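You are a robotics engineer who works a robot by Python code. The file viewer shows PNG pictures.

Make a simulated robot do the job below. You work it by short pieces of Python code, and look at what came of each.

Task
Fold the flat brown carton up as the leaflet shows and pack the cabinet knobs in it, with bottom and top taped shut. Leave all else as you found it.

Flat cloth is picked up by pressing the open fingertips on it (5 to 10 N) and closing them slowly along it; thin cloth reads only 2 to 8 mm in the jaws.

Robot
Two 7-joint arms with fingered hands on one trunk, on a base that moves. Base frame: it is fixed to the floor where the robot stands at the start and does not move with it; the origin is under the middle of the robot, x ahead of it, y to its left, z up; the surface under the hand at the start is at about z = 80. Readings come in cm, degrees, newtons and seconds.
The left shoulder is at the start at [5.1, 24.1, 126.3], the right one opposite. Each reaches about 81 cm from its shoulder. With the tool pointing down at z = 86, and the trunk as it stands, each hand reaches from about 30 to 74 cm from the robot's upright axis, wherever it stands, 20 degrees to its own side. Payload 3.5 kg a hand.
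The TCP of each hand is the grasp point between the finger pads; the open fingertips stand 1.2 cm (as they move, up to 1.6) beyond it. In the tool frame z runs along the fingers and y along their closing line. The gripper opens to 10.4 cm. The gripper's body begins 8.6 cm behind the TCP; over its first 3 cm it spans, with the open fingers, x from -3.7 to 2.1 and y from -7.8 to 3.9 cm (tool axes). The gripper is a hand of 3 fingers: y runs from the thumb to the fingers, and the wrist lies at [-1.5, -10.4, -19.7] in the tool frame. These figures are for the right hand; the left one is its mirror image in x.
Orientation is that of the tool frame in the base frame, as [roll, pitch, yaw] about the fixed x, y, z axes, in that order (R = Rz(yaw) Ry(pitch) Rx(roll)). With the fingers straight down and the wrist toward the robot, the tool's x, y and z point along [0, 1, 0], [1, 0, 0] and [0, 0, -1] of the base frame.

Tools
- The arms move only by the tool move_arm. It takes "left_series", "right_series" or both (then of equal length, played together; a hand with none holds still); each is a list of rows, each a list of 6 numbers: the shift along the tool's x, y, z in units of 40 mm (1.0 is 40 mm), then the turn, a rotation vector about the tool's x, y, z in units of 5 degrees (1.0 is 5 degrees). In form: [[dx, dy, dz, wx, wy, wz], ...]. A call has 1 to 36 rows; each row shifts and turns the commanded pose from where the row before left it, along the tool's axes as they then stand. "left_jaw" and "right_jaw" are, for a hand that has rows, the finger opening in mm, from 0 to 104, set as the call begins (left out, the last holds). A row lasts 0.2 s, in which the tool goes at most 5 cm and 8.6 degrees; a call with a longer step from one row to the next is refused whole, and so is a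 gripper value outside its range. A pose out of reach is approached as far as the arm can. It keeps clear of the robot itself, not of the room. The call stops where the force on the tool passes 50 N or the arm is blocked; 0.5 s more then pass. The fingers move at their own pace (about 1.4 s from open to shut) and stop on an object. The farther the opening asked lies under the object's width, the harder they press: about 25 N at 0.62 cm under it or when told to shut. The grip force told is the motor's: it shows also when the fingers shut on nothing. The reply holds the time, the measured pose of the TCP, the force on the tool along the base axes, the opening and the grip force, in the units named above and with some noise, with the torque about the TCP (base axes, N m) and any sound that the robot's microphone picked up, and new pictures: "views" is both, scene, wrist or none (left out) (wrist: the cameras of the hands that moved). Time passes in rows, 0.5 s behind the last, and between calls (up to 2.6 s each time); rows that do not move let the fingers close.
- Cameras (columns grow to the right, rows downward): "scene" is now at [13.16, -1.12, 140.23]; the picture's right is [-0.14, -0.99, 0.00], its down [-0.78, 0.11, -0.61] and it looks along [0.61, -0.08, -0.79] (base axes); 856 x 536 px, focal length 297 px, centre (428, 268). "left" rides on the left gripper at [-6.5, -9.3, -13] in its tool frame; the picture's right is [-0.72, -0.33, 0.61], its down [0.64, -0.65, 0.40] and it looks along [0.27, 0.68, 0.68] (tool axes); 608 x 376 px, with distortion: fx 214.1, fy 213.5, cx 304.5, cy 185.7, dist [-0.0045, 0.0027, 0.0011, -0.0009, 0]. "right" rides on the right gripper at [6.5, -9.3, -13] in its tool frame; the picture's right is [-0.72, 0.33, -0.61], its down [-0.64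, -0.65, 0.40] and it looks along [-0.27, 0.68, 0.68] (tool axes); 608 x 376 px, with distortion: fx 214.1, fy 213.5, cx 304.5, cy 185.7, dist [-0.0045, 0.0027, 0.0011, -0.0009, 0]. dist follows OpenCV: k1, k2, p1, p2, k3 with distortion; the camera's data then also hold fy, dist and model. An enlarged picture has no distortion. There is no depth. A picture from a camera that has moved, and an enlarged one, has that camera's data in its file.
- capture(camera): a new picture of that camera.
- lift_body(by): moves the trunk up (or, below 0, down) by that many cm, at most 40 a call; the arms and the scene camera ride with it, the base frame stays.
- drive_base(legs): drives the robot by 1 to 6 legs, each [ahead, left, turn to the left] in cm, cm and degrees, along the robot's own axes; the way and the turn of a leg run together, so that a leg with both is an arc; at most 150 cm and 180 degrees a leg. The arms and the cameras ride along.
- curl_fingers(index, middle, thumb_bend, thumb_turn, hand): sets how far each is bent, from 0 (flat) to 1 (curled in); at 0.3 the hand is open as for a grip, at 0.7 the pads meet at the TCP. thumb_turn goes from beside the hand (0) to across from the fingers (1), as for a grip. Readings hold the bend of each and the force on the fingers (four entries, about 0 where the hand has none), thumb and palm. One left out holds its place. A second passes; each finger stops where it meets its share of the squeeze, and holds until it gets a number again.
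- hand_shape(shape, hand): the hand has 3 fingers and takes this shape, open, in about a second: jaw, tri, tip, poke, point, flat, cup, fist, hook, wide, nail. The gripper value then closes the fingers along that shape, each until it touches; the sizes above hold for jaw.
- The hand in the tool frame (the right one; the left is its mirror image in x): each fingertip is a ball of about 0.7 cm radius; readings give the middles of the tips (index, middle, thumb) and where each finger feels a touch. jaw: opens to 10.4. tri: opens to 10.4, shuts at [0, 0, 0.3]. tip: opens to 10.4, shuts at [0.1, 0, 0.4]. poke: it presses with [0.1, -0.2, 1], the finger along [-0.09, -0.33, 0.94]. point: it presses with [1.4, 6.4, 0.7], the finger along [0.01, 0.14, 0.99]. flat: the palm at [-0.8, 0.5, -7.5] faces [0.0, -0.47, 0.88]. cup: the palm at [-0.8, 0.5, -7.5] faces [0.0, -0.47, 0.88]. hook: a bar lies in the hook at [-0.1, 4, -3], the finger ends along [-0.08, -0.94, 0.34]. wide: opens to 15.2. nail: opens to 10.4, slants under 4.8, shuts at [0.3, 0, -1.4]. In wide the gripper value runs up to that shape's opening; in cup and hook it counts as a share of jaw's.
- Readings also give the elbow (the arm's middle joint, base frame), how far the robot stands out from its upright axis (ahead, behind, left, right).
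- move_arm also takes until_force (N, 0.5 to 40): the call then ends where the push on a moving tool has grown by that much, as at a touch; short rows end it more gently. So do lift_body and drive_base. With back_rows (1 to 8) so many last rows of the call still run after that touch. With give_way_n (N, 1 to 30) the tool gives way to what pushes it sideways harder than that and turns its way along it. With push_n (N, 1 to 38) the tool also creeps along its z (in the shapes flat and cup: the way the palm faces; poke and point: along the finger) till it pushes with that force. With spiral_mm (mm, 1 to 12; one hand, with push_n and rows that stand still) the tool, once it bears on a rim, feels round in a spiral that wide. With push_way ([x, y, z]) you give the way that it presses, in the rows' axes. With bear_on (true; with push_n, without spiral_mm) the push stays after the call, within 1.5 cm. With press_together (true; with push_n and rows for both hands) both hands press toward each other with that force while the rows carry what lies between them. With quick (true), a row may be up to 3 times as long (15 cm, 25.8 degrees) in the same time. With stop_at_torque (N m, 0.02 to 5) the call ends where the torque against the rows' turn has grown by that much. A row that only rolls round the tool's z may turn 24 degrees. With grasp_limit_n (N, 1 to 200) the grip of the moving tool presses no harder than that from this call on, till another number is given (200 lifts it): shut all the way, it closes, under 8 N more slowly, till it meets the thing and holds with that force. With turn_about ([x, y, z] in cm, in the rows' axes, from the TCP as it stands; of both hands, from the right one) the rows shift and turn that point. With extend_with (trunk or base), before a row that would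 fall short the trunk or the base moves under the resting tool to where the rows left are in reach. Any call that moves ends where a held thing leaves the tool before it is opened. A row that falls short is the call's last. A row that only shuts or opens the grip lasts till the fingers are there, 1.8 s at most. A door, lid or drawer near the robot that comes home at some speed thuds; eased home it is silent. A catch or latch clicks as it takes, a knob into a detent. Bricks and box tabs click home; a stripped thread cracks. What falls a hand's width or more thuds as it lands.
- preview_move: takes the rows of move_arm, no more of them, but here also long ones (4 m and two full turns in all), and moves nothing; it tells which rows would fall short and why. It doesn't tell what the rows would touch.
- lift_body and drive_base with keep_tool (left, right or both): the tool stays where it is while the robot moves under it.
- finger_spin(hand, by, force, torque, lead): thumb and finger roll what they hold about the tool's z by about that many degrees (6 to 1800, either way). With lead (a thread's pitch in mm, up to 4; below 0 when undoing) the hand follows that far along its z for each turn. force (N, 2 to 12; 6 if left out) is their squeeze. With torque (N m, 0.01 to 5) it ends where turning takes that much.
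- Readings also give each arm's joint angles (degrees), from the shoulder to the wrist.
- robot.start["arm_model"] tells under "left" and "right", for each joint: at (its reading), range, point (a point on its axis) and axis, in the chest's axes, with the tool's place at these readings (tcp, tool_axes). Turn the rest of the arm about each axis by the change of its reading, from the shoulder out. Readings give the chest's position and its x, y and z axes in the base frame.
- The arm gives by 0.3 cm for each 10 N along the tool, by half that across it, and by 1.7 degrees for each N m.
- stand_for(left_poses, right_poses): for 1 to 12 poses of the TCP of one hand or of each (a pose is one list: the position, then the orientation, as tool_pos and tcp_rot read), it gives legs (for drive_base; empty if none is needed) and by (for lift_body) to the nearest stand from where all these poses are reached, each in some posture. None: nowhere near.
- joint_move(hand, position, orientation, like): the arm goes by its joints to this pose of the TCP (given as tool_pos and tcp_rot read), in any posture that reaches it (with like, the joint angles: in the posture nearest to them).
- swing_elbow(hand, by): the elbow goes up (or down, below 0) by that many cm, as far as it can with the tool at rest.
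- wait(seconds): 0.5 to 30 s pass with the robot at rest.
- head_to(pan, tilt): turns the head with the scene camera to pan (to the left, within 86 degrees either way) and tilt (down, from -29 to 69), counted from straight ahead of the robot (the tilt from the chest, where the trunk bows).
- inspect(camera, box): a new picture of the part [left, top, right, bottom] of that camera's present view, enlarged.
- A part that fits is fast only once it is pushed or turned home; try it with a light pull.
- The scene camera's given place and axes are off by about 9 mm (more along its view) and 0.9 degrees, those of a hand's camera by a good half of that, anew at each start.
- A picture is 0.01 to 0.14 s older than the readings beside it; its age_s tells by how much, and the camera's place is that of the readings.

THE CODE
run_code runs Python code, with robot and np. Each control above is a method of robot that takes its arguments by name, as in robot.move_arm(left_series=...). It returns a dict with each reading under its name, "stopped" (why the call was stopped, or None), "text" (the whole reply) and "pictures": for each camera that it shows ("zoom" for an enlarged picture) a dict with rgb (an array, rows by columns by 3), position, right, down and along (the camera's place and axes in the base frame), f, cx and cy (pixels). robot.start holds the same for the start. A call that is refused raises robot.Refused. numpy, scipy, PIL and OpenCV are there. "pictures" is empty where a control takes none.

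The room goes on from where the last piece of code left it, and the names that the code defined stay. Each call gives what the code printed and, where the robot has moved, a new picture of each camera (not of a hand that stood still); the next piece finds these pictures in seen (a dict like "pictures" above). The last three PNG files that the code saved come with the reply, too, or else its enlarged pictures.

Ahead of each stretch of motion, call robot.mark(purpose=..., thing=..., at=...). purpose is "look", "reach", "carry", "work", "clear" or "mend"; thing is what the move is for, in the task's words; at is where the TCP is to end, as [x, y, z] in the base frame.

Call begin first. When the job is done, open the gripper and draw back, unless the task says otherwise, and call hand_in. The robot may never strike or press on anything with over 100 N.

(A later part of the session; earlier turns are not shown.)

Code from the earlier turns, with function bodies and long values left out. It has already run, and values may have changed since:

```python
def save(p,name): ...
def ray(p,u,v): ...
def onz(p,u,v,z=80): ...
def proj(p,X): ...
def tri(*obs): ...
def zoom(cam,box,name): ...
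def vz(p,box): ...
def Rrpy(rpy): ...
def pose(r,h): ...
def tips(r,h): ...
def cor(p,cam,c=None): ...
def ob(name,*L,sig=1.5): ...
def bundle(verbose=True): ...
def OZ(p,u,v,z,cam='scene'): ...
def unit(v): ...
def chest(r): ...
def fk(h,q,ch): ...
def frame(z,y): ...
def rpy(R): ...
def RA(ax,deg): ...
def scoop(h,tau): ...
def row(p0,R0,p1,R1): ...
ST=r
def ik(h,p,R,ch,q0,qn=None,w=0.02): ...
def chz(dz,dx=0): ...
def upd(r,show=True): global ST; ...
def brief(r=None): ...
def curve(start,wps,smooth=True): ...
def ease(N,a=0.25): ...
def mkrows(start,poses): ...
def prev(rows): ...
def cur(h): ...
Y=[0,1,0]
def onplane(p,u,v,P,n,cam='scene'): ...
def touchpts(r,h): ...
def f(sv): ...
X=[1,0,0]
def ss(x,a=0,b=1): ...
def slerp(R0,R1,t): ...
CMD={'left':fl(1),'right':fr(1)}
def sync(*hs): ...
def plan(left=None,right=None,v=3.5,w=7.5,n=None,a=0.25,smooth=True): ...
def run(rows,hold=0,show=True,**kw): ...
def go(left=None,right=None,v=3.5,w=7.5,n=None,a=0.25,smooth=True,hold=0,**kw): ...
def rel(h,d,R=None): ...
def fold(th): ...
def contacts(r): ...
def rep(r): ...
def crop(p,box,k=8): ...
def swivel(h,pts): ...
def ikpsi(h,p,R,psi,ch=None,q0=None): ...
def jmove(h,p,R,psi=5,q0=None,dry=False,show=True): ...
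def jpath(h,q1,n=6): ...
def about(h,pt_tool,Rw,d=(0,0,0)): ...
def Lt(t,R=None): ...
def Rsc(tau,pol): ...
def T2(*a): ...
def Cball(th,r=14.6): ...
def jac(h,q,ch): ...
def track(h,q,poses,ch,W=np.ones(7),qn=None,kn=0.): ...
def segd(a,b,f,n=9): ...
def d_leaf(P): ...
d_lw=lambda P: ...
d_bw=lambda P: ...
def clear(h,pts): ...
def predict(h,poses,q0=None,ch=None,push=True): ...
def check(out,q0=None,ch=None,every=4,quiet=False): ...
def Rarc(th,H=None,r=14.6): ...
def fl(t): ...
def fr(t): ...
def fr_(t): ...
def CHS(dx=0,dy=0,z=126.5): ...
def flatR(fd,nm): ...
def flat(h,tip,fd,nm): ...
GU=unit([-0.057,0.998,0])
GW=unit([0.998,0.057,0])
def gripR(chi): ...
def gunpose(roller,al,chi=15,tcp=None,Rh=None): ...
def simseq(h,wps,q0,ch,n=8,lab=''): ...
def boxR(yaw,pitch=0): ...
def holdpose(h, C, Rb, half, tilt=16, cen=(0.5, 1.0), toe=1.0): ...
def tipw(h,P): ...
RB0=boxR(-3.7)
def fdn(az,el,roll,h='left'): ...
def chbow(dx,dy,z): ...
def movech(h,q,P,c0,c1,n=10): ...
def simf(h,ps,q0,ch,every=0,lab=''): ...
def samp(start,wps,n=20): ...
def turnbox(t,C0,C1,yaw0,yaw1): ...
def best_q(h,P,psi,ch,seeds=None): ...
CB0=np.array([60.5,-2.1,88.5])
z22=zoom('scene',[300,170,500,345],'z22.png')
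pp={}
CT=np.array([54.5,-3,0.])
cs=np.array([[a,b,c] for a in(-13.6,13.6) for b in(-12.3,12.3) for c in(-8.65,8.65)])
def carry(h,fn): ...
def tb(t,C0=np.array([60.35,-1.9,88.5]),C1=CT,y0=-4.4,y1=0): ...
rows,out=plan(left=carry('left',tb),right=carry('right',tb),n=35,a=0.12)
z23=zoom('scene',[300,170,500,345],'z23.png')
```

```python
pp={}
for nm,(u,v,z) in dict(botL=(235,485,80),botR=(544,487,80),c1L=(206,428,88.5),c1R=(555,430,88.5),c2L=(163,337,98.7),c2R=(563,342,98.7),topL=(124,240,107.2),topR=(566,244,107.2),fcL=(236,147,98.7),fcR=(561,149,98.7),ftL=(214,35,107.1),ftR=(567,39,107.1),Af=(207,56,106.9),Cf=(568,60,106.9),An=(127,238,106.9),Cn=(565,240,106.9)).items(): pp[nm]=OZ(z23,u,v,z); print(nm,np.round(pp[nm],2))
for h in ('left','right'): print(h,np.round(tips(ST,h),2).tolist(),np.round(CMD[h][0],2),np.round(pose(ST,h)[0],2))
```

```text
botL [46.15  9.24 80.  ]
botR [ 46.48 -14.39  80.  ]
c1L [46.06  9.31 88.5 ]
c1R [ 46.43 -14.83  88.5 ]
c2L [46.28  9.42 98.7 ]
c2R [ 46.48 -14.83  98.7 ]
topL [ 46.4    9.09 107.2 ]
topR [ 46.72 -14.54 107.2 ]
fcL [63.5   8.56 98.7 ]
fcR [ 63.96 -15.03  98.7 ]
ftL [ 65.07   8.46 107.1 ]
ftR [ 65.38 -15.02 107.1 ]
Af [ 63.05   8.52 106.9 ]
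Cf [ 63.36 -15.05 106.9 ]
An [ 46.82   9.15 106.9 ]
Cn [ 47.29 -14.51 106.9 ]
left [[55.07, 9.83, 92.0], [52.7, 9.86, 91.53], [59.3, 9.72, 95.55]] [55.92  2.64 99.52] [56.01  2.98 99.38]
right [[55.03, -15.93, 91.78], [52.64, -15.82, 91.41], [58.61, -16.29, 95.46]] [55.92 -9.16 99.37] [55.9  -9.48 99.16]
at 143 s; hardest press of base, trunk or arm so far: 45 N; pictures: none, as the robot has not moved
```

```python
def dflat(h,tip,beta,gam):
    # fingers down, palm inward; beta: wrist forward(+)/back(-); gam: wrist outboard
    s=1 if h=='left' else -1
    R=RA(X,-s*gam)@RA(Y,beta)
    return flat(h,tip,R@np.array([0,0,-1.]),R@np.array([0,-s,0.]))
def shortarc(h,phi,C,zh,r=6.0,dx=0.7,off=0.87,hy=12.1):
    s=1 if h=='left' else -1; f_=np.radians(phi)
    return np.array([C[0]+dx,C[1]+s*(hy-r*np.sin(f_)+off*np.cos(f_)),zh+r*np.cos(f_)+off*np.sin(f_)])
BC=np.array([55.1,-3.0]); ZH=98.4
def wps_short(h,p0,p1,beta=-20,gam=12,C=None,zh=None):
    return [dflat(h,shortarc(h,ph,BC if C is None else C,ZH if zh is None else zh),beta,gam) for ph in np.linspace(p0,p1,int(abs(p1-p0)/12)+2)]
W={}
for h in ('left','right'):
    s=1 if h=='left' else -1; t0=tipw(h,CMD[h])
    W[h]=[dflat(h,t0+[0,s*1.9,0.6],14,2),dflat(h,[54.6,-3+s*14.6,99],-4,8),dflat(h,[55.7,-3+s*14.2,104.2],-18,12)]
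rows,out=plan(left=W['left'],right=W['right'],v=3,w=6); print(len(rows['left'])); res=check(out,every=3)
for h in ('left','right'):
    simf(h,samp(W[h][-1],wps_short(h,0,135),16),res[h][-1][0],chest(ST),4)
for ph in (0,45,90,135):
    P=wps_short('right',ph,ph)[0]; print(ph,'tip',np.round(tipw('right',P),1),'idx',np.round(P[0]+P[1]@[1.25,9.59,-2.45],1),'th',np.round(P[0]+P[1]@[4,5.77,-4.65],1),'palm',np.round(P[0]+P[1]@[-0.8,0.5,-7.5],1),'cam',np.round(P[0]+P[1]@[6.5,-9.3,-13],1))
```

```text
8
l 2 [ 55.4   5.7 103.7] [  59   29  -32   69   76 -103  116] psi 43 elb [ 29.2  25.3 114.1] wr [ 55.7  19.6 121.2] 
l 5 [ 54.7   6.3 111. ] [ 53  36 -24  90  78 -96 120] psi 41 elb [ 26.2  28.9 113.4] wr [ 49.8  21.6 126.5] 
l 7 [ 54.1   6.3 113.8] [ 50  38 -20  98  78 -92 122] psi 41 elb [ 24.8  30.  112.9] wr [ 47.   22.1 128. ] 
left min clearance {'lwall': 2.5, 'leaf': 51.1, 'bwall': 12.7, 'bench': 26.1} max err 0.0 0.0
r 2 [ 55.4 -11.8 103.6] [ 66  14 -50  68  77 -90 134] psi 49 elb [ 32.9 -41.1 115.4] wr [ 55.6 -25.8 121.1] 
r 5 [ 54.7 -12.3 111. ] [ 64  22 -46  91  72 -84 141] psi 49 elb [ 31.5 -45.4 115. ] wr [ 49.8 -27.6 126.5] 
r 7 [ 54.1 -12.3 113.8] [ 62  25 -45  99  68 -81 144] psi 49 elb [ 30.9 -46.8 114.8] wr [ 47.  -28.1 128. ] 
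right min clearance {'lwall': 55.2, 'leaf': 5.2, 'bwall': 11.0, 'bench': 28.0} max err 0.0 0.0
arm-arm 28.4
     l [ 54.    2.7 113.8] [ 49  36 -22 102  74 -90 126] psi 40 elb [ 25.4  28.7 112.1] wr [ 46.2  18.4 127.7]
     l [ 54.   -0.5 111.7] [ 48  32 -25 103  70 -87 128] psi 40 elb [ 25.6  27.1 110.8] wr [ 46.2  15.2 125.6]
     l [ 54.   -1.8 108. ] [ 44  31 -27 102  67 -83 127] psi 41 elb [ 24.6  26.4 109.2] wr [ 46.2  13.9 121.9]
     l [ 54.   -0.6 104.3] [ 40  32 -27 100  66 -79 122] psi 42 elb [ 23.   26.9 108. ] wr [ 46.2  15.1 118.2] {'lwal': 2.7} 
     r [ 54.   -8.7 113.8] [ 63  20 -48  99  63 -79 148] psi 49 elb [ 31.7 -44.4 114.6] wr [ 46.2 -24.4 127.7]
     r [ 54.   -5.5 111.7] [ 62  16 -51  96  59 -76 149] psi 49 elb [ 31.9 -42.1 113.8] wr [ 46.2 -21.2 125.6]
     r [ 54.   -4.2 108. ] [ 59  14 -53  93  56 -72 148] psi 48 elb [ 31.1 -41.3 112.2] wr [ 46.2 -19.9 121.9]
     r [ 54.   -5.4 104.3] [ 55  16 -54  93  55 -68 145] psi 49 elb [ 29.8 -42.4 110.6] wr [ 46.2 -21.1 118.2] {'leaf': 4.0} 
0 tip [ 55.8 -16.  104.4] idx [ 57.6 -16.3 106.3] th [ 58.7 -17.5 111.2] palm [ 52.1 -18.3 115.1] cam [ 55.2 -21.3 127.8]
45 tip [ 55.8 -11.5 103.3] idx [ 57.6 -11.8 105.1] th [ 58.7 -13.  110.1] palm [ 52.1 -13.9 114. ] cam [ 55.2 -16.8 126.7]
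90 tip [55.8 -9.1 99.3] idx [ 57.6  -9.4 101.1] th [ 58.7 -10.6 106.1] palm [ 52.1 -11.5 110. ] cam [ 55.2 -14.4 122.7]
135 tip [ 55.8 -10.2  94.8] idx [ 57.6 -10.6  96.6] th [ 58.7 -11.8 101.6] palm [ 52.1 -12.6 105.5] cam [ 55.2 -15.6 118.2]
at 143 s; hardest press of base, trunk or arm so far: 45 N; pictures: none, as the robot has not moved
```

```python
W={}
for h in ('left','right'):
    s=1 if h=='left' else -1; t0=tipw(h,CMD[h])
    W[h]=[dflat(h,t0+[0,s*1.8,0.8],13,1),dflat(h,[54.8,-3+s*14.3,99],-6,2),dflat(h,[55.7,-3+s*13.8,104.2],-20,3)]
rows,out=plan(left=W['left'],right=W['right'],v=2.5,w=6); print(len(rows['left'])); res=check(out,quiet=True)
for h in ('left','right'):
    simf(h,samp(W[h][-1],wps_short(h,0,135,-20,3),16),res[h][-1][0],chest(ST),0)
wl=min(clear('left',x[3])['lwall'] for x in res['left'])
if wl>4.5:
    robot.mark(purpose='reach',thing='carton: the two short bottom flaps',at=[float(x) for x in out['right'][-1][0]])
    r=run(rows)
    z24=zoom('scene',[300,150,500,345],'z24.png')
```

```text
8
left min clearance {'lwall': 3.1, 'leaf': 50.8, 'bwall': 12.9, 'bench': 26.8} max err 0.0 0.0
right min clearance {'lwall': 54.9, 'leaf': 5.5, 'bwall': 11.2, 'bench': 28.8} max err 0.0 0.0
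arm-arm 27.7
     l [ 54.   -2.1 103.4] [ 45  31 -34 101  59 -83 127] psi 45 elb [ 24.9  26.1 109.2] wr [ 46.2  11.3 119.6] {'lwal': 3.6} 
     r [ 54.   -3.9 103.4] [ 64  14 -65  89  55 -71 151] psi 59 elb [ 32.3 -40.9 114.2] wr [ 46.2 -17.3 119.6] {'leaf': 5.2}
at 143 s; hardest press of base, trunk or arm so far: 45 N; pictures: none, as the robot has not moved
```

```python
qn=np.array(ST['left_joint angles']); a_,B_,pts,_=fk('left',qn,chest(ST)); print('psi now',swivel('left',pts),pts[3])
for psi in (None,28,22):
  q0=qn if psi is None else ikpsi('left',*CMD['left'],psi,None,qn)[0]
  print(psi,np.round(q0),np.round(fk('left',q0,chest(ST))[2][3],1))
  for beta in (-20,-10):
    t0=tipw('left',CMD['left'])
    Wl=[dflat('left',t0+[0,1.8,0.8],13,1),dflat('left',[54.8,-3+14.3,99],beta/2+4,1),dflat('left',[55.7,-3+13.8,104.2],beta,1)]
    q=simf('left',samp(CMD['left'],Wl,10),q0,chest(ST),0,'b%d'%beta)
    simf('left',samp(Wl[-1],wps_short('left',0,135,beta,1),16),q,chest(ST),0)
```

```text
psi now 43.497649498172976 [ 32.2   20.26 115.82]
None [  65.   19.  -39.   50.   72. -105.  114.] [ 32.2  20.3 115.8]
    b-20 l [ 53.9   4.2 112.6] [ 54  37 -27 103  69 -95 127] psi 44 elb [ 26.3  29.2 113.8] wr [ 46.1  17.  129.3] {'lwal': 3.3} 
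     l [ 54.   -2.4 103.2] [ 46  30 -36 101  58 -84 128] psi 45 elb [ 25.3  25.8 109.4] wr [ 46.2  10.4 119.9] {'lwal': 3.9} 
    b-10 l [ 55.3   4.2 112.8] [  61   32  -30   89   73 -103  126] psi 42 elb [ 29.1  27.  115.8] wr [ 50.6  17.  130.6] {'lwal': 5.4} 
     l [ 55.4  -2.4 103.4] [ 53  26 -37  89  64 -91 127] psi 44 elb [ 28.1  23.8 111.4] wr [ 50.7  10.4 121.2] {'lwal': 5.9} 
28 [  61.   14.  -24.   51.   58. -111.  112.] [ 31.9  18.2 114.1]
    b-20 l [ 53.9   4.2 112.6] [  49   25  -13  103   58 -108  121] psi 27 elb [ 27.   24.2 110.2] wr [ 46.1  17.  129.3] {} 
     l [ 54.   -2.4 103.2] [ 39  20 -22 101  48 -95 120] psi 29 elb [ 24.4  21.1 106. ] wr [ 46.2  10.4 119.9] {} 
    b-10 l [ 55.3   4.2 112.8] [  57   22  -16   89   60 -114  121] psi 26 elb [ 29.7  22.8 112.9] wr [ 50.6  17.  130.6] {} 
     l [ 55.4  -2.4 103.4] [  47   17  -23   89   52 -101  120] psi 28 elb [ 27.6  19.7 108.4] wr [ 50.7  10.4 121.2] {} 
22 [  60.   12.  -18.   51.   52. -113.  110.] [ 31.9  17.2 113.7]
    b-20 l [ 53.9   4.2 112.6] [  48   23  -11  103   56 -110  119] psi 24 elb [ 27.1  23.2 109.7] wr [ 46.1  17.  129.3] {} 
     l [ 54.   -2.4 103.2] [ 39  17 -20 101  46 -96 119] psi 26 elb [ 24.3  20.1 105.5] wr [ 46.2  10.4 119.9] {} 
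    b-10 l [ 55.3   4.2 112.8] [  56   22  -15   89   60 -114  121] psi 25 elb [ 29.7  22.6 112.8] wr [ 50.6  17.  130.6] {} 
     l [ 55.4  -2.4 103.4] [  47   16  -22   89   52 -101  120] psi 27 elb [ 27.5  19.5 108.4] wr [ 50.7  10.4 121.2] {}
at 143 s; hardest press of base, trunk or arm so far: 45 N; pictures: none, as the robot has not moved
```

```python
BETA=-11
W={}
for h in ('left','right'):
    s=1 if h=='left' else -1; t0=tipw(h,CMD[h])
    W[h]=[dflat(h,t0+[0,s*1.8,0.8],13,1),dflat(h,[54.8,-3+s*14.3,99],-1,1),dflat(h,[55.6,-3+s*13.8,104.2],BETA,1)]
rows,out=plan(left=W['left'],right=W['right'],v=2.5,w=6); res=check(out,quiet=True)
robot.mark(purpose='reach',thing='carton: the two short bottom flaps',at=[float(x) for x in out['right'][-1][0]])
r=run(rows)
z24=zoom('scene',[300,150,500,345],'z24.png')
```

```text
left min clearance {'lwall': 5.1, 'leaf': 50.6, 'bwall': 12.8, 'bench': 27.9} max err 0.0 0.0
right min clearance {'lwall': 54.8, 'leaf': 5.6, 'bwall': 11.1, 'bench': 29.1} max err 0.0 0.0
arm-arm 27.4
t 144.9 stopped: None
  L [55.1, 4.13, 112.87] [-117.2, 10.8, -179.8] F [-0.5, -0.9, -0.4] M [-0.02, 0.0, 0.03] gap 9.62 grip 0.0 ff [0.0, 0.0, 0.1, 0.1, 0.0, 0.1] 
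     q [61.4, 33.1, -30.5, 91.0, 73.3, -101.9, 126.6] elb [28.93, 27.25, 115.85]
  R [55.04, -10.19, 112.65] [-117.6, -11.2, 0.2] F [0.6, -0.8, 0.4] M [0.03, -0.03, 0.0] gap 0.0 grip 0.1 ff [0.1, 0.0, 0.0, 0.0, 0.0, 0.0] 
     q [69.4, 13.8, -46.4, 86.3, 65.1, -94.7, 143.3] elb [33.73, -40.96, 117.0]
  chest [3.67, -12.01, 128.07] [0.9971, 0.0016, -0.0762] out [59.9, 24.0, 46.9, 36.6] base [0.87, -12.29, -0.0]
  >> left joints allow a turn about the tool's z of: [200.0, -80.0]
  >> right joints allow a turn about the tool's z of: [60.0, -230.0]
  >> hardest press of base, trunk or arm so far: 45 N
  >> stops so far: 1
at 145 s; hardest press of base, trunk or arm so far: 45 N; pictures: scene, right, left, z24.png
```

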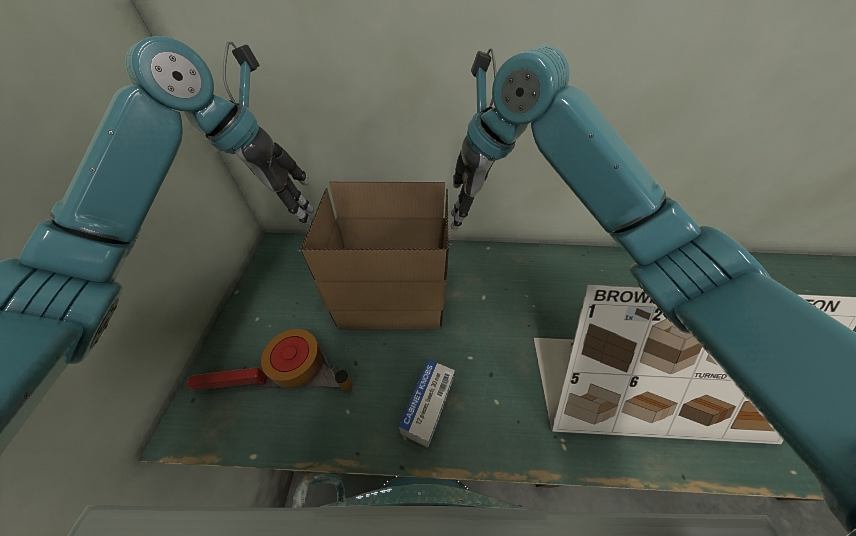

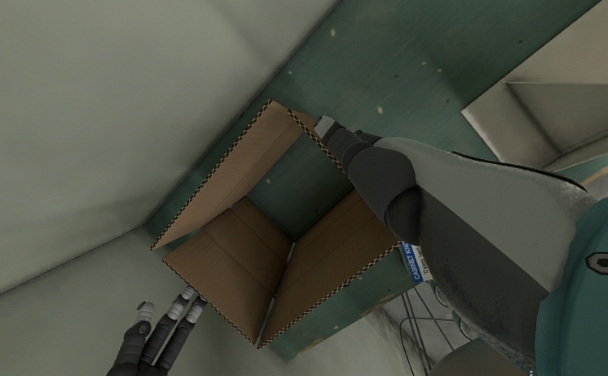

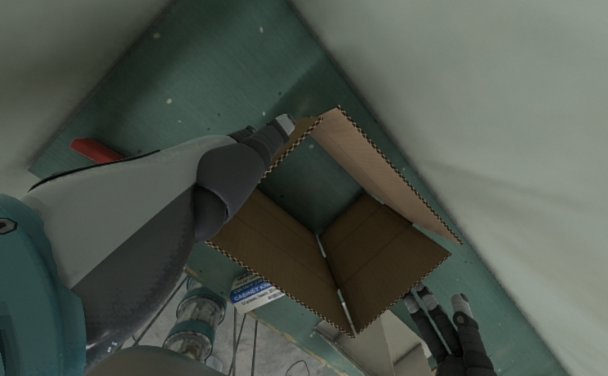

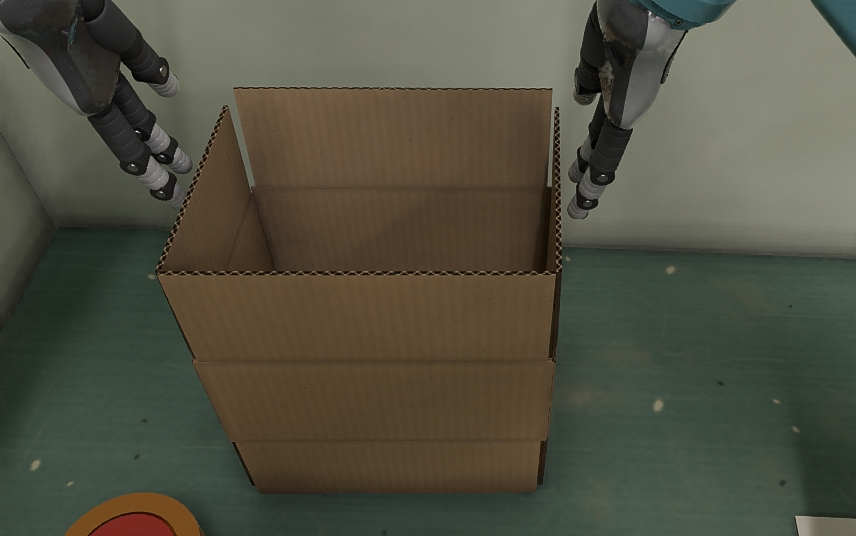

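```python
rows,out=plan(left=wps_short('left',0,90,BETA,1),right=wps_short('right',0,90,BETA,1),v=1.0,w=4,a=0.1); print(len(rows['left'])); res=check(out,quiet=True)
robot.mark(purpose='work',thing='carton: fold the short bottom flaps',at=[float(x) for x in out['right'][-1][0]])
r=run(rows,until_force=12)
z25=zoom('scene',[300,150,500,345],'z25.png')
```

```text
12
left min clearance {'lwall': 5.3, 'leaf': 44.2, 'bwall': 21.1, 'bench': 26.3} max err 0.0 0.0
right min clearance {'lwall': 47.3, 'leaf': 6.7, 'bwall': 19.8, 'bench': 30.6} max err 0.0 0.0
arm-arm 12.6
t 149.5 stopped: None
  L [55.37, -3.72, 108.31] [-117.7, 11.7, 179.7] F [1.3, -0.1, 3.5] M [0.2, -0.12, -0.06] gap 0.0 grip 0.0 ff [0.0, 3.3, 0.0, 0.1, 0.1, 0.0] 
     q [58.4, 24.8, -36.8, 91.2, 64.9, -95.7, 131.0] elb [29.66, 23.0, 113.07]
  R [55.15, -2.43, 108.01] [-118.0, -11.2, 0.0] F [0.0, -1.7, 4.7] M [-0.47, 0.06, -0.07] gap 0.0 grip 0.1 ff [0.1, 5.4, 0.1, 0.1, 0.0, 0.0] 
     q [67.9, 2.8, -52.0, 76.1, 57.4, -87.6, 144.2] elb [33.71, -35.33, 115.68]
  chest [3.65, -11.94, 127.92] [0.9971, 0.0015, -0.0756] out [60.2, 24.0, 42.7, 30.8] base [0.87, -12.3, -0.0]
  >> left_touch: [-, [1.44, 11.25, -1.51], -]
  >> right_touch: [-, [-1.65, 11.19, -1.68], -]
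  >> left joints allow a turn about the tool's z of: [90.0, -80.0]
  >> right joints allow a turn about the tool's z of: [60.0, -190.0]
  >> hardest press of base, trunk or arm so far: 45 N
  >> stops so far: 1
at 150 s; hardest press of base, trunk or arm so far: 45 N; pictures: scene, right, left, z25.png
```

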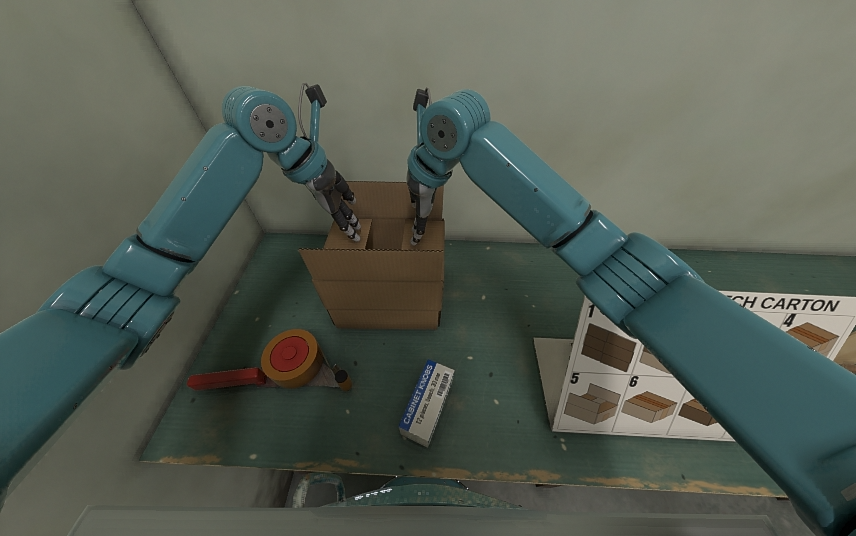

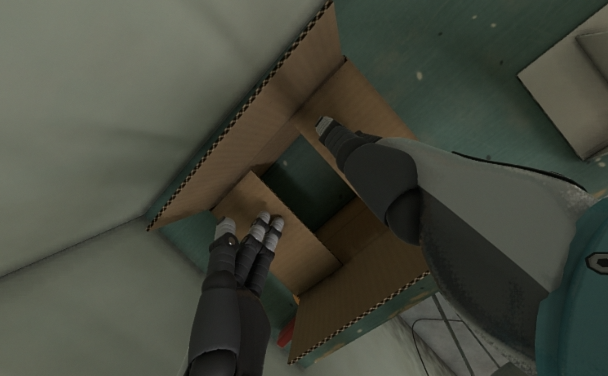

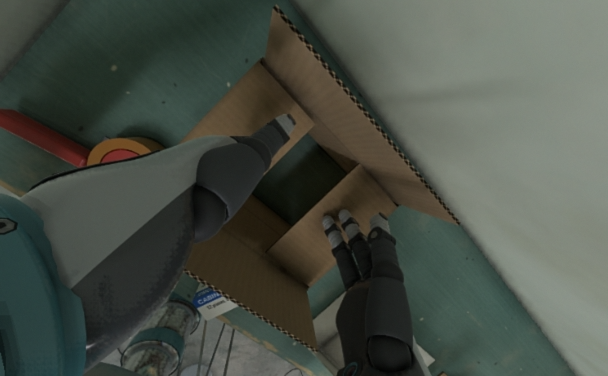

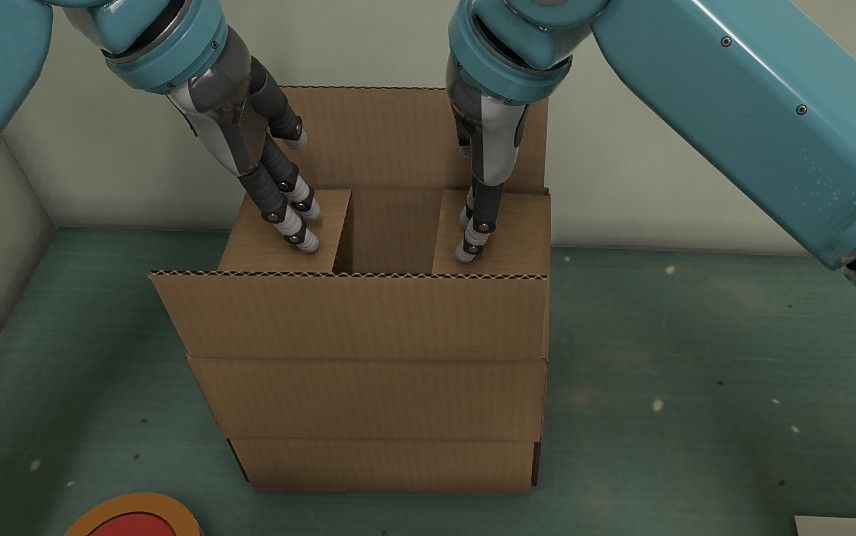

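```python
BC=np.array([55.2,-2.8])
rows,out=plan(left=wps_short('left',100,138,BETA,1),right=wps_short('right',100,138,BETA,1),v=0.7,w=4,a=0.1); print(len(rows['left'])); res=check(out,quiet=True)
robot.mark(purpose='work',thing='carton: crease the short bottom flaps past level',at=[float(x) for x in out['right'][-1][0]])
r=run(rows,until_force=5)
for h in ('left','right'): print(h,np.round(tips(ST,h),2).tolist())
z26=zoom('scene',[300,150,500,345],'z26.png')
```

```text
8
left min clearance {'lwall': 8.2, 'leaf': 43.6, 'bwall': 21.1, 'bench': 24.3} max err 0.0 0.0
right min clearance {'lwall': 47.1, 'leaf': 5.8, 'bwall': 19.9, 'bench': 29.4} max err 0.0 0.0
arm-arm 12.5
t 152.1 stopped: None
  L [55.44, -2.15, 103.27] [-117.1, 11.3, 180.0] F [0.0, -2.9, 2.9] M [0.02, 0.01, 0.02] gap 0.0 grip 0.0 ff [0.0, 2.8, 0.0, 0.0, 0.0, 0.1] 
     q [52.5, 26.7, -36.6, 89.4, 63.5, -90.1, 126.0] elb [27.61, 24.08, 111.05]
  R [55.25, -3.42, 103.06] [-117.3, -11.3, 0.1] F [0.2, 0.9, 1.8] M [-0.02, -0.05, 0.02] gap 0.0 grip 0.0 ff [0.0, 2.1, 0.0, 0.0, 0.0, 0.0] 
     q [63.1, 5.5, -54.3, 76.0, 56.6, -81.5, 141.5] elb [32.28, -36.26, 113.66]
  chest [3.71, -12.0, 127.88] [0.9971, 0.0016, -0.0754] out [60.2, 24.0, 43.7, 32.0] base [0.87, -12.29, -0.0]
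  >> left_touch: [-, [1.57, 11.51, -1.96], -]
  >> right_touch: [-, [-1.48, 11.15, -1.4], -]
  >> left joints allow a turn about the tool's z of: [80.0, -80.0]
  >> right joints allow a turn about the tool's z of: [60.0, -180.0]
  >> hardest press of base, trunk or arm so far: 45 N
  >> stops so far: 1
left [[57.98, 4.01, 96.23], [56.07, 4.55, 94.65], [60.11, 4.6, 101.34]]
right [[57.81, -9.99, 96.01], [55.89, -9.64, 94.59], [59.86, -10.15, 101.05]]
at 152 s; hardest press of base, trunk or arm so far: 45 N; pictures: scene, right, left, z26.png
```

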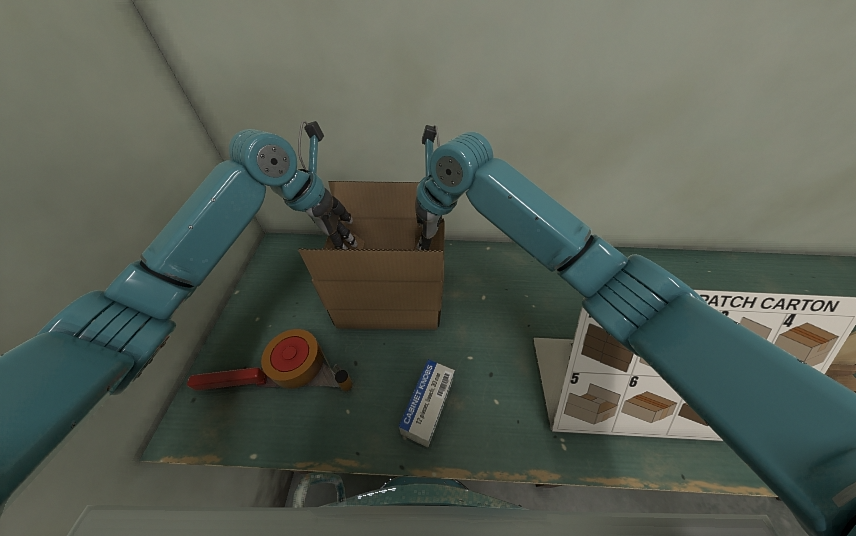

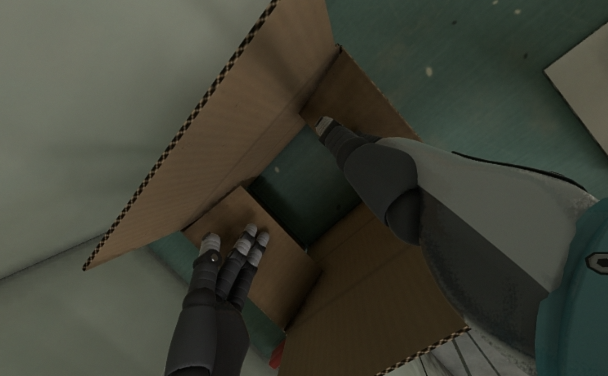

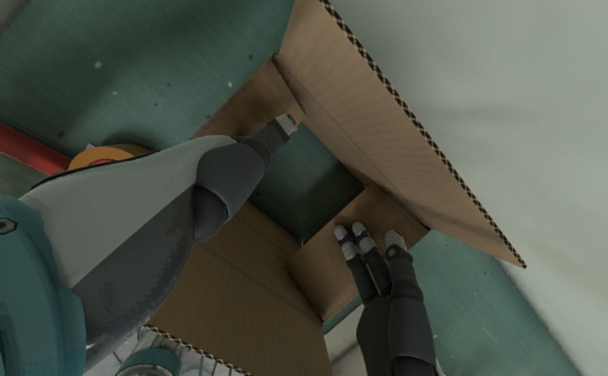

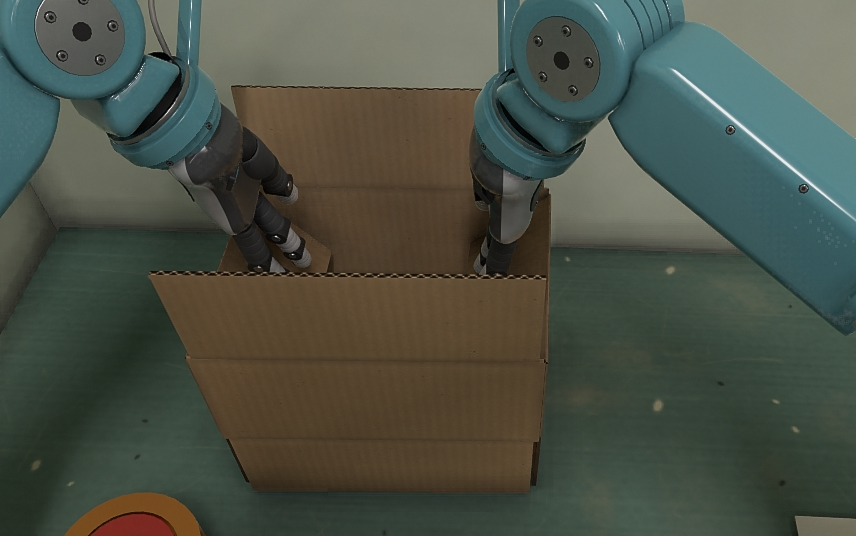

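```python
zb1=zoom('scene',[300,345,372,400],'zb1.png')
zb2=zoom('scene',[185,315,365,405],'zb2.png')
```

```text
at 152 s; hardest press of base, trunk or arm so far: 45 N; pictures: zb1.png, zb2.png
```

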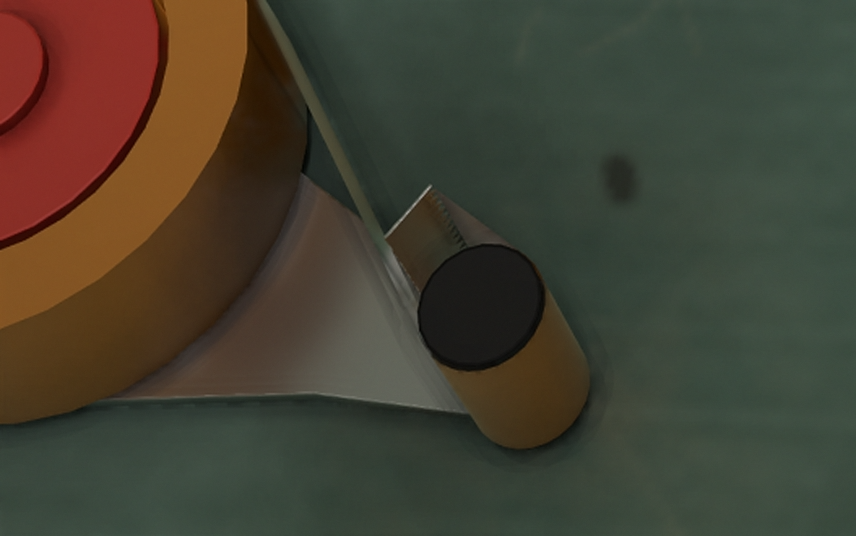

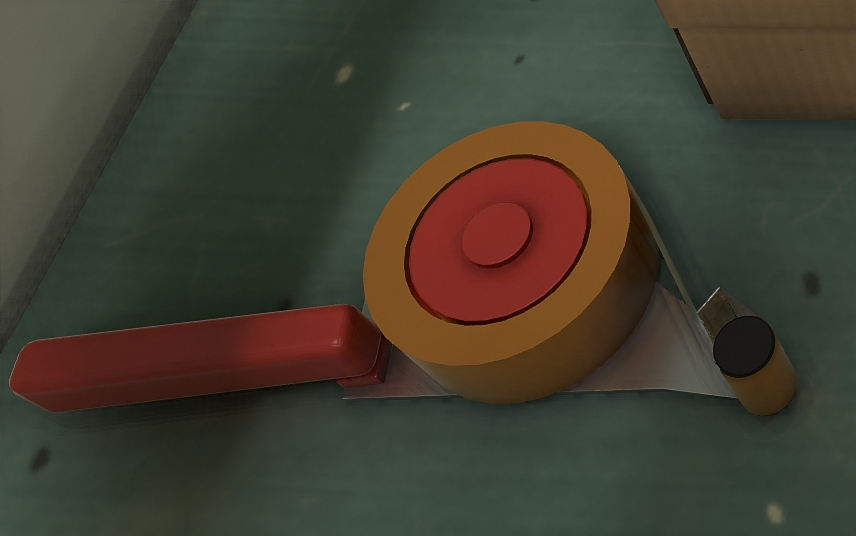

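```python
def guw(P): d_=np.array(P)-G0; return np.round([d_@GU,d_@GW,P[2]-80],2)
G0=OZ(zb1,481,306,85.7); print('roller top',G0)
for nm,(pic,u,v,z) in dict(rollerbot=(zb1,527,386,80.5),tooth=(zb1,431,186,85.6),bladeroot=(zb1,386,237,85.6),plate1=(zb1,468,412,80.4),plate2=(zb1,318,393,80.4),plate3=(zb1,302,173,80.4),plate4=(zb1,515,243,80.4),plate5=(zb2,343,398,80.4),tape1=(zb1,262,0,85.5),tape2=(zb1,386,240,85.5),tape0=(zb2,620,165,85.5),hub=(zb2,495,232,85.9),rollc=(zb2,497,243,85.5),rollL=(zb2,363,272,85.5),rollR=(zb2,631,205,85.5),rollT=(zb2,537,121,85.5),rollB=(zb2,455,365,85.5),hTL=(zb2,22,342,84.2),hBL=(zb2,10,384,84.2),hTR=(zb2,350,305,84.2),hBR=(zb2,340,348,84.2),hbot=(zb2,50,411,81.5)).items():
    P=OZ(pic,u,v,z); print(nm,np.round(P,2),guw(P))
```

```text
roller top [33.07  4.36 85.7 ]
rollerbot [33.19  4.53 80.5 ] [0.16 0.13 0.5 ]
tooth [35.48  5.87 85.6 ] [1.37 2.5  5.6 ]
bladeroot [34.43  6.55 85.6 ] [2.11 1.49 5.6 ]
plate1 [32.67  5.69 80.4 ] [ 1.35 -0.32  0.4 ]
plate2 [33.    8.91 80.4 ] [4.54 0.19 0.4 ]
plate3 [37.71 10.36 80.4 ] [5.73 4.97 0.4 ]
plate4 [36.24  5.38 80.4 ] [0.84 3.23 0.4 ]
plate5 [32.35 22.52 80.4 ] [18.17  0.32  0.4 ]
tape1 [39.44 10.28 85.5 ] [5.55 6.7  5.5 ]
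tape2 [34.41  6.57 85.5 ] [2.13 1.46 5.5 ]
tape0 [40.89 11.39 85.5 ] [6.57 8.22 5.5 ]
hub [37.56 15.7  85.9 ] [11.06  5.13  5.9 ]
rollc [37.25 15.66 85.5 ] [11.04  4.82  5.5 ]
rollL [35.89 20.81 85.5 ] [16.26  3.76  5.5 ]
rollR [39.05 10.45 85.5 ] [5.74 6.32 5.5 ]
rollT [42.94 15.62 85.5 ] [10.68 10.5   5.5 ]
rollB [32.17 15.77 85.5 ] [11.44 -0.25  5.5 ]
hTL [33.19 34.38 84.2 ] [29.97  1.83  4.2 ]
hBL [31.51 33.99 84.2 ] [29.67  0.13  4.2 ]
hTR [34.97 21.57 84.2 ] [17.07  2.88  4.2 ]
hBR [33.19 21.31 84.2 ] [16.92  1.09  4.2 ]
hbot [31.27 33.86 81.5 ] [29.56 -0.11  1.5 ]
at 152 s; hardest press of base, trunk or arm so far: 45 N; pictures: none, as the robot has not moved
```

```python
def segseg(a,b,c,d):
    ts=np.linspace(0,1,12); A=a+np.outer(ts,b-a); B=c+np.outer(ts,d-c); return np.sqrt(((A[:,None]-B[None])**2).sum(-1)).min()
def caps(h,pts,P,shape='flat'):
    p_,R_=P; s=1 if h=='right' else -1; T=lambda v:p_+R_@np.array([s*v[0],v[1],v[2]])
    c=[('up',pts[1],pts[3],5.5),('elb',pts[3],pts[3],6.3),('fore',pts[3],pts[5],4.2),('wr',pts[5],pts[5],4.6),('hand',pts[5],T([-1,-1.5,-9]),3.6),('cam',T([6.5,-9.3,-13]),T([6.5,-10.5,-14.5]),2.0)]
    if shape=='flat': c+=[('palm',T([-.5,-1.5,-9]),T([-.3,2.5,-7.2]),2.4),('fing',T([0,2.5,-6.3]),T([0,10,-2.2]),1.9),('thumb',T([2.5,0,-7]),T([4,5.8,-4.7]),1.1)]
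    else: c+=[('palm',T([-.5,-1.5,-9]),T([-.3,2.2,-8]),2.4),('fing',T([0,2.5,-7.5]),T([0,6,-3.5]),1.7),('fing2',T([0,6,-3.5]),T([0,6.1,.3]),1.6),('thumb',T([0,-4,-8]),T([0,-6.2,.2]),1.2)]
    return c
def aa(cl_,cr_):
    return min((segseg(a[1],a[2],b[1],b[2])-a[3]-b[3],a[0],b[0]) for a in cl_ for b in cr_)
CHI=22
def holdR(tip,az,el=0,roll=0): return flat('right',tip,*fdn(az,el,roll,'right'))
zt=99.0; xs=55.2; ys=-15.0
for zc in (128,134):
  ch=chbow(1,-12,zc)
  for yh,az in ((-3,10),(2,10),(5,10),(2,25),(5,25),(5,40)):
    P=holdR([xs+2.2,yh,zt+.7],az); q,e,ea,ptsR=ikpsi('right',*P,15,ch,[20,10,-40,90,0,-20,30]); cR=caps('right',ptsR,P); o=[]
    for psi in (35,55,75):
        G=gunpose([xs,ys-1.22,zt-5],85,CHI); ql,e2,ea2,ptsL=ikpsi('left',*G,psi,ch,[56,-11,-85,70,-5,-91,-108]); d_=aa(caps('left',ptsL,G,'jaw'),cR); o.append((psi,round(d_[0],1),d_[1],d_[2]))
    print(zc,yh,az,'qR',np.round(q).astype(int),round(e,1),'elb',np.round(ptsR[3]),o)
  print('  left q',np.round(ql),np.round(ptsL[3]),np.round(ptsL[5]),e2)
```

```text
128 -3 10 qR [ 23  -4 -57  94 -37 -64  54] 0.0 elb [ 16. -31. 100.] [(35, np.float64(-3.0), 'fore', 'wr'), (55, np.float64(-0.5), 'fore', 'wr'), (75, np.float64(2.7), 'fore', 'wr')]
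128 2 10 qR [ 26 -12 -60  83 -40 -65  59] 0.0 elb [ 18. -27. 101.] [(35, np.float64(-4.1), 'elb', 'wr'), (55, np.float64(-1.8), 'elb', 'wr'), (75, np.float64(2.4), 'elb', 'wr')]
128 5 10 qR [ 28 -17 -61  76 -41 -64  62] 0.0 elb [ 18. -25. 103.] [(35, np.float64(-5.1), 'elb', 'wr'), (55, np.float64(-3.1), 'elb', 'wr'), (75, np.float64(1.4), 'elb', 'wr')]
128 2 25 qR [ 23  -3 -53  93 -23 -51  38] 0.0 elb [ 17. -32. 100.] [(35, np.float64(-2.2), 'fore', 'wr'), (55, np.float64(-0.5), 'fore', 'wr'), (75, np.float64(2.1), 'fore', 'wr')]
128 5 25 qR [ 26  -8 -55  87 -26 -51  42] 0.0 elb [ 18. -30. 101.] [(35, np.float64(-2.3), 'fore', 'wr'), (55, np.float64(-0.6), 'fore', 'wr'), (75, np.float64(2.3), 'fore', 'wr')]
128 5 40 qR [ 25  -3 -46  90   2 -42  12] 0.0 elb [ 18. -33. 100.] [(35, np.float64(-0.4), 'fore', 'wr'), (55, np.float64(0.3), 'fore', 'wr'), (75, np.float64(1.9), 'fore', 'wr')]
  left q [  73.  -13.  -91.   73.   15.  -95. -104.] [ 32.   3. 117.] [ 37. -25. 115.] 3.2542337236907657e-07
134 -3 10 qR [ 20  -5 -56  80 -42 -54  63] 0.0 elb [ 15. -31. 106.] [(35, np.float64(0.7), 'fore', 'wr'), (55, np.float64(2.3), 'fore', 'wr'), (75, np.float64(4.4), 'fore', 'wr')]
134 2 10 qR [ 24 -13 -59  69 -46 -55  69] 0.0 elb [ 16. -27. 108.] [(35, np.float64(0.5), 'fore', 'fore'), (55, np.float64(2.4), 'elb', 'wr'), (75, np.float64(5.2), 'fore', 'fore')]
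134 5 10 qR [ 27 -19 -61  60 -48 -54  73] 0.0 elb [ 17. -24. 109.] [(35, np.float64(-0.2), 'fore', 'fore'), (55, np.float64(1.7), 'elb', 'wr'), (75, np.float64(4.8), 'elb', 'wr')]
134 2 25 qR [ 21  -4 -52  79 -29 -39  46] 0.0 elb [ 16. -31. 106.] [(35, np.float64(0.9), 'fore', 'fore'), (55, np.float64(2.2), 'fore', 'wr'), (75, np.float64(3.9), 'fore', 'wr')]
134 5 25 qR [ 23  -9 -55  73 -32 -40  51] 0.0 elb [ 16. -29. 107.] [(35, np.float64(0.6), 'fore', 'fore'), (55, np.float64(2.3), 'fore', 'fore'), (75, np.float64(4.2), 'fore', 'fore')]
134 5 40 qR [ 23  -4 -46  76   3 -29  11] 0.0 elb [ 17. -32. 107.] [(35, np.float64(0.8), 'fore', 'fore'), (55, np.float64(1.7), 'fore', 'fore'), (75, np.float64(2.7), 'fore', 'fore')]
  left q [  66.  -15.  -95.   61.   11.  -86. -101.] [ 30.   1. 121.] [ 37. -25. 115.] 5.817769104408558e-07
at 152 s; hardest press of base, trunk or arm so far: 45 N; pictures: none, as the robot has not moved
```

```python
sync()
XN,XF,ZL=46.5,63.85,98.7
def nearpose(phi,xn=None,zl=None,yh=None):
    xn=XN if xn is None else xn; zl=ZL if zl is None else zl; yh=YH if yh is None else yh
    f_=np.radians(phi); r_=np.interp(phi,[0,50,90],[5.9,6.0,7.0]); off=0.9
    tip=[xn+r_*np.sin(f_)-off*np.cos(f_),yh,zl+r_*np.cos(f_)+off*np.sin(f_)]
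    return holdR(tip,np.interp(phi,[0,90],[32,20]),np.interp(phi,[0,90],[22,8]))
def farpose(phi,xf=None,zl=None,yh=None):
    xf=XF if xf is None else xf; zl=ZL if zl is None else zl; yh=YH+0.5 if yh is None else yh
    f_=np.radians(phi); r_=np.interp(phi,[0,50,90],[6.0,5.5,3.8]); b=np.interp(phi,[0,90],[-22,-10]); off=0.9+max(0,2.4*np.sin(np.radians(-b-phi)))
    tip=[xf-r_*np.sin(f_)+off*np.cos(f_),yh,zl+r_*np.cos(f_)+off*np.sin(f_)]
    return dflat('left',tip,b,1)
YH=-0.5
Lw=[dflat('left',[56.3,4,102],-14,1),dflat('left',[60,2.5,108.8],-22,1),dflat('left',[66,0.5,109.3],-27,1),dflat('left',[68.2,0,107],-25,1),dflat('left',[68.0,0,104.6],-23,1)]
Rw=[flat('right',[55.3,-9,102],*fdn(10,68,78,'right')),flat('right',[52,-6.5,108.6],*fdn(22,52,48,'right')),flat('right',[46.5,-3.2,109.3],*fdn(32,36,18,'right')),flat('right',[44.3,-1.3,107.2],*fdn(33,26,4,'right')),holdR([44.6,YH,104.7],32,22)]
print(np.round(rpy(flatR(*fdn(0,79,90,'right')))),np.round(rpy(CMD['right'][1])))
rows,out=plan(left=Lw,right=Rw,v=3,w=7.5); print(len(rows['left'])); res=check(out,every=3)
for P,Q in list(zip(out['left'],out['right']))[::2]:
    print('L',np.round(tipw('left',P),1),'| R',np.round(tipw('right',Q),1),'th',np.round(Q[0]+Q[1]@[4,5.77,-4.65],1),'palm',np.round(Q[0]+Q[1]@[-0.8,0.5,-7.5],1),'cam',np.round(Q[0]+Q[1]@[6.5,-9.3,-13],1))
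print('aa',min(aa(caps('left',a[3],P),caps('right',b[3],Q)) for a,b,P,Q in zip(res['left'],res['right'],out['left'],out['right'])))
simf('left',[farpose(x) for x in np.linspace(-9,90,16)],res['left'][-1][0],chest(ST),4)
simf('right',[nearpose(x) for x in np.linspace(0,90,16)]+[holdR([57.4,0.5,99.7],18,0)],res['right'][-1][0],chest(ST),4)
```

```text
[-118.  -11.    0.] [-117.  -11.    0.]
23
l 2 [ 55.4  -2.2 105.1] [ 54  27 -36  91  64 -92 128] psi 44 elb [ 28.3  24.2 111.6] wr [ 50.1  10.6 122.6] 
l 5 [ 55.3  -2.4 109. ] [ 58  27 -35  93  65 -95 131] psi 43 elb [ 29.3  24.1 113.1] wr [ 49.6  10.3 126.5] 
l 8 [ 55.7  -3.  113.3] [ 62  26 -34  95  65 -98 133] psi 42 elb [ 30.4  23.8 114.8] wr [ 49.    9.8 130.4] 
l 11 [ 57.4  -3.9 116.9] [ 67  24 -35  93  64 -97 132] psi 42 elb [ 31.8  22.8 116.7] wr [ 49.4   8.9 133.4] 
l 14 [ 60.6  -5.3 117.4] [ 69  20 -36  86  60 -93 128] psi 41 elb [ 32.8  21.1 117.6] wr [ 51.5   7.5 133.3] 
l 17 [ 64.7  -6.4 116.7] [ 73  16 -38  73  58 -87 122] psi 41 elb [ 33.9  18.6 119. ] wr [ 55.2   6.3 132.5] 
l 20 [ 65.7  -6.6 113.7] [ 72  14 -39  67  58 -85 118] psi 41 elb [ 34.   17.7 118.6] wr [ 56.9   6.2 129.9] 
l 22 [ 65.7  -6.6 112.9] [ 72  14 -39  66  58 -84 118] psi 41 elb [ 33.9  17.6 118.4] wr [ 57.1   6.2 129.2] 
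left min clearance {'lwall': 8.2, 'leaf': 43.9, 'bwall': 14.2, 'bench': 24.3} max err 0.0 0.0
r 2 [ 53.9  -3.1 105.6] [ 71  10 -63  80  66 -78 141] psi 59 elb [ 33.9 -38.6 116.8] wr [ 49.3 -16.1 123.3] 
r 5 [ 50.4  -2.9 109.9] [ 78  13 -69  88  72 -77 131] psi 67 elb [ 34.8 -40.4 120.4] wr [ 46.9 -16.2 127.5] 
r 8 [ 46.2  -3.4 112.1] [ 82  15 -70  96  75 -80 116] psi 70 elb [ 35.1 -41.3 122.4] wr [ 43.9 -16.  130.4] 
r 11 [ 42.   -4.3 113. ] [ 85  17 -71 103  75 -82 102] psi 73 elb [ 35.2 -42.  123.8] wr [ 40.5 -15.8 132.1] 
r 14 [ 38.2  -5.5 111.5] [ 87  18 -76 114  70 -83  92] psi 77 elb [ 35.2 -42.6 124.7] wr [ 35.3 -15.4 131.4] 
r 17 [ 35.4  -6.  108.4] [ 88  17 -83 124  58 -83  86] psi 82 elb [ 35.3 -41.8 124.8] wr [ 30.  -14.6 128.3] 
r 20 [ 34.8  -5.4 103.3] [ 86  12 -96 128  38 -84  87] psi 86 elb [ 35.4 -39.7 123. ] wr [ 25.8 -13.4 122.1] 
r 22 [ 35.2  -5.1 101.6] [ 84  11 -99 127  33 -84  88] psi 87 elb [ 35.4 -39.  122.1] wr [ 25.4 -12.9 120.1] 
right min clearance {'lwall': 46.1, 'leaf': 4.9, 'bwall': 20.2, 'bench': 27.5} max err 0.0 0.0
arm-arm 14.3
L [56.   4.5 94.9] | R [ 55.8 -10.   94.8] th [ 59.7 -10.1 101.3] palm [ 53.8 -10.3 106.2] cam [ 58.7 -10.6 118.6]
L [56.1  4.4 96.4] | R [55.8 -9.8 97.2] th [ 59.3  -9.4 103.9] palm [ 53.2 -10.1 108.5] cam [ 57.4  -9.7 121.2]
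L [56.1  4.3 99. ] | R [ 55.5  -9.3 100.8] th [ 58.2  -8.1 107.8] palm [ 51.9  -9.8 111.8] cam [ 54.8  -8.5 124.8]
L [ 56.3   4.  101.8] | R [ 55.   -8.7 103.6] th [ 56.6  -6.7 110.7] palm [ 50.4  -9.6 114.2] cam [ 51.4  -7.2 127.3]
L [ 57.1   3.6 104.8] | R [ 54.   -8.  106.1] th [ 54.3  -5.4 113.2] palm [ 48.5  -9.4 116.1] cam [ 47.4  -6.2 129.1]
L [ 58.5   3.1 107.6] | R [ 52.6  -7.  108.1] th [ 51.5  -4.1 114.9] palm [ 46.4  -9.1 117.6] cam [ 43.1  -5.7 130.1]
L [ 60.3   2.4 108.9] | R [ 51.   -5.9 109.4] th [ 48.4  -2.9 115.8] palm [ 44.   -8.7 118.2] cam [ 38.4  -5.3 129.8]
L [ 63.2   1.3 109.1] | R [ 48.9  -4.9 109.8] th [ 44.8  -2.1 115.4] palm [ 41.3  -8.5 117.7] cam [ 33.3  -5.6 128. ]
L [ 66.2   0.5 109.3] | R [ 46.7  -3.4 109.4] th [ 41.3  -1.1 114.1] palm [ 38.8  -8.  116.4] cam [ 28.9  -6.1 125.2]
L [ 68.2   0.  107.3] | R [ 44.9  -2.  108.2] th [ 38.4  -0.1 111.7] palm [ 36.3  -7.1 114. ] cam [ 24.7  -5.9 120.6]
L [ 68.1  -0.  105.4] | R [ 44.4  -0.9 106. ] th [ 37.4   0.7 108.5] palm [ 35.3  -6.3 110.8] cam [ 22.9  -5.6 115.7]
L [ 68.    0.  104.6] | R [ 44.6  -0.5 104.7] th [ 37.5   1.1 106.8] palm [ 35.4  -5.9 109.1] cam [ 22.8  -5.2 113.5]
aa (np.float64(5.428794257404466), 'hand', 'thumb')
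     l [ 62.1  -6.6 113.2] [ 68  17 -38  77  59 -90 125] psi 41 elb [ 33.   19.2 116.9] wr [ 54.2   6.2 129.7]
     l [ 59.7  -6.6 112.3] [ 66  18 -38  82  61 -93 129] psi 41 elb [ 32.5  19.9 115.9] wr [ 52.9   6.2 129.3]
     l [ 58.9  -6.6 110.3] [ 65  18 -38  81  62 -94 129] psi 41 elb [ 32.1  19.8 115.2] wr [ 53.2   6.2 127.7]
     l [ 59.7  -6.6 108.2] [ 65  16 -39  74  63 -93 126] psi 41 elb [ 32.4  18.9 115.3] wr [ 55.    6.2 126. ] {} 
     r [ 38.1  -4.6 101. ] [  84   11 -100  122   29  -82   88] psi 87 elb [ 35.3 -39.1 121.6] wr [ 27.2 -12.5 118.9]
     r [40.4 -3.9 99.5] [ 78  11 -99 118  21 -82  88] psi 84 elb [ 34.6 -38.8 119. ] wr [ 28.1 -11.7 116.5]
     r [42.7 -3.3 97.2] [  73   10 -100  112   12  -81   88] psi 80 elb [ 33.7 -38.2 116.2] wr [ 28.9 -10.8 113.2]
     r [44.4 -2.6 94.1] [  66    8 -100  105    2  -80   89] psi 76 elb [ 32.2 -37.3 113. ] wr [ 29.3  -9.7 109. ]
     r [49.  -1.1 93. ] [  64    4 -102   93   -8  -74   94] psi 77 elb [ 31.6 -35.4 112. ] wr [ 31.9  -8.2 105.4] {'leaf': 4.5}
at 152 s; hardest press of base, trunk or arm so far: 45 N; pictures: none, as the robot has not moved
```

```python
robot.mark(purpose='clear',thing='carton: lift the hands off the short bottom flaps',at=[55.3,-3.4,110])
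r=robot.lift_body(by=7); upd(r); sync()
z27=zoom('scene',[310,170,490,345],'z27.png')
```

```text
t 153.7 stopped: None
  L [55.44, -1.98, 110.12] [-117.1, 11.1, -179.9] F [0.1, 0.6, -0.5] M [0.02, -0.01, -0.03] gap 0.0 grip 0.1 ff [0.0, 0.1, 0.1, 0.1, 0.1, 0.0] 
     q [47.2, 18.2, -25.3, 85.6, 53.7, -97.4, 119.3] elb [26.39, 20.47, 116.13]
  R [55.34, -3.46, 109.85] [-117.2, -11.0, 0.0] F [0.6, -0.7, 0.7] M [0.01, -0.04, -0.01] gap 0.0 grip 0.1 ff [0.0, 0.1, 0.0, 0.0, 0.0, 0.0] 
     q [52.0, -6.6, -31.8, 71.6, 36.5, -92.3, 127.8] elb [28.8, -31.02, 117.37]
  chest [2.56, -11.93, 135.11] [0.9991, 0.0016, -0.0417] out [60.2, 24.0, 39.3, 29.9] base [0.87, -12.29, -0.0]
  >> hardest press of base, trunk or arm so far: 45 N
  >> stops so far: 1
at 154 s; hardest press of base, trunk or arm so far: 45 N; pictures: scene, right, left, z27.png
```

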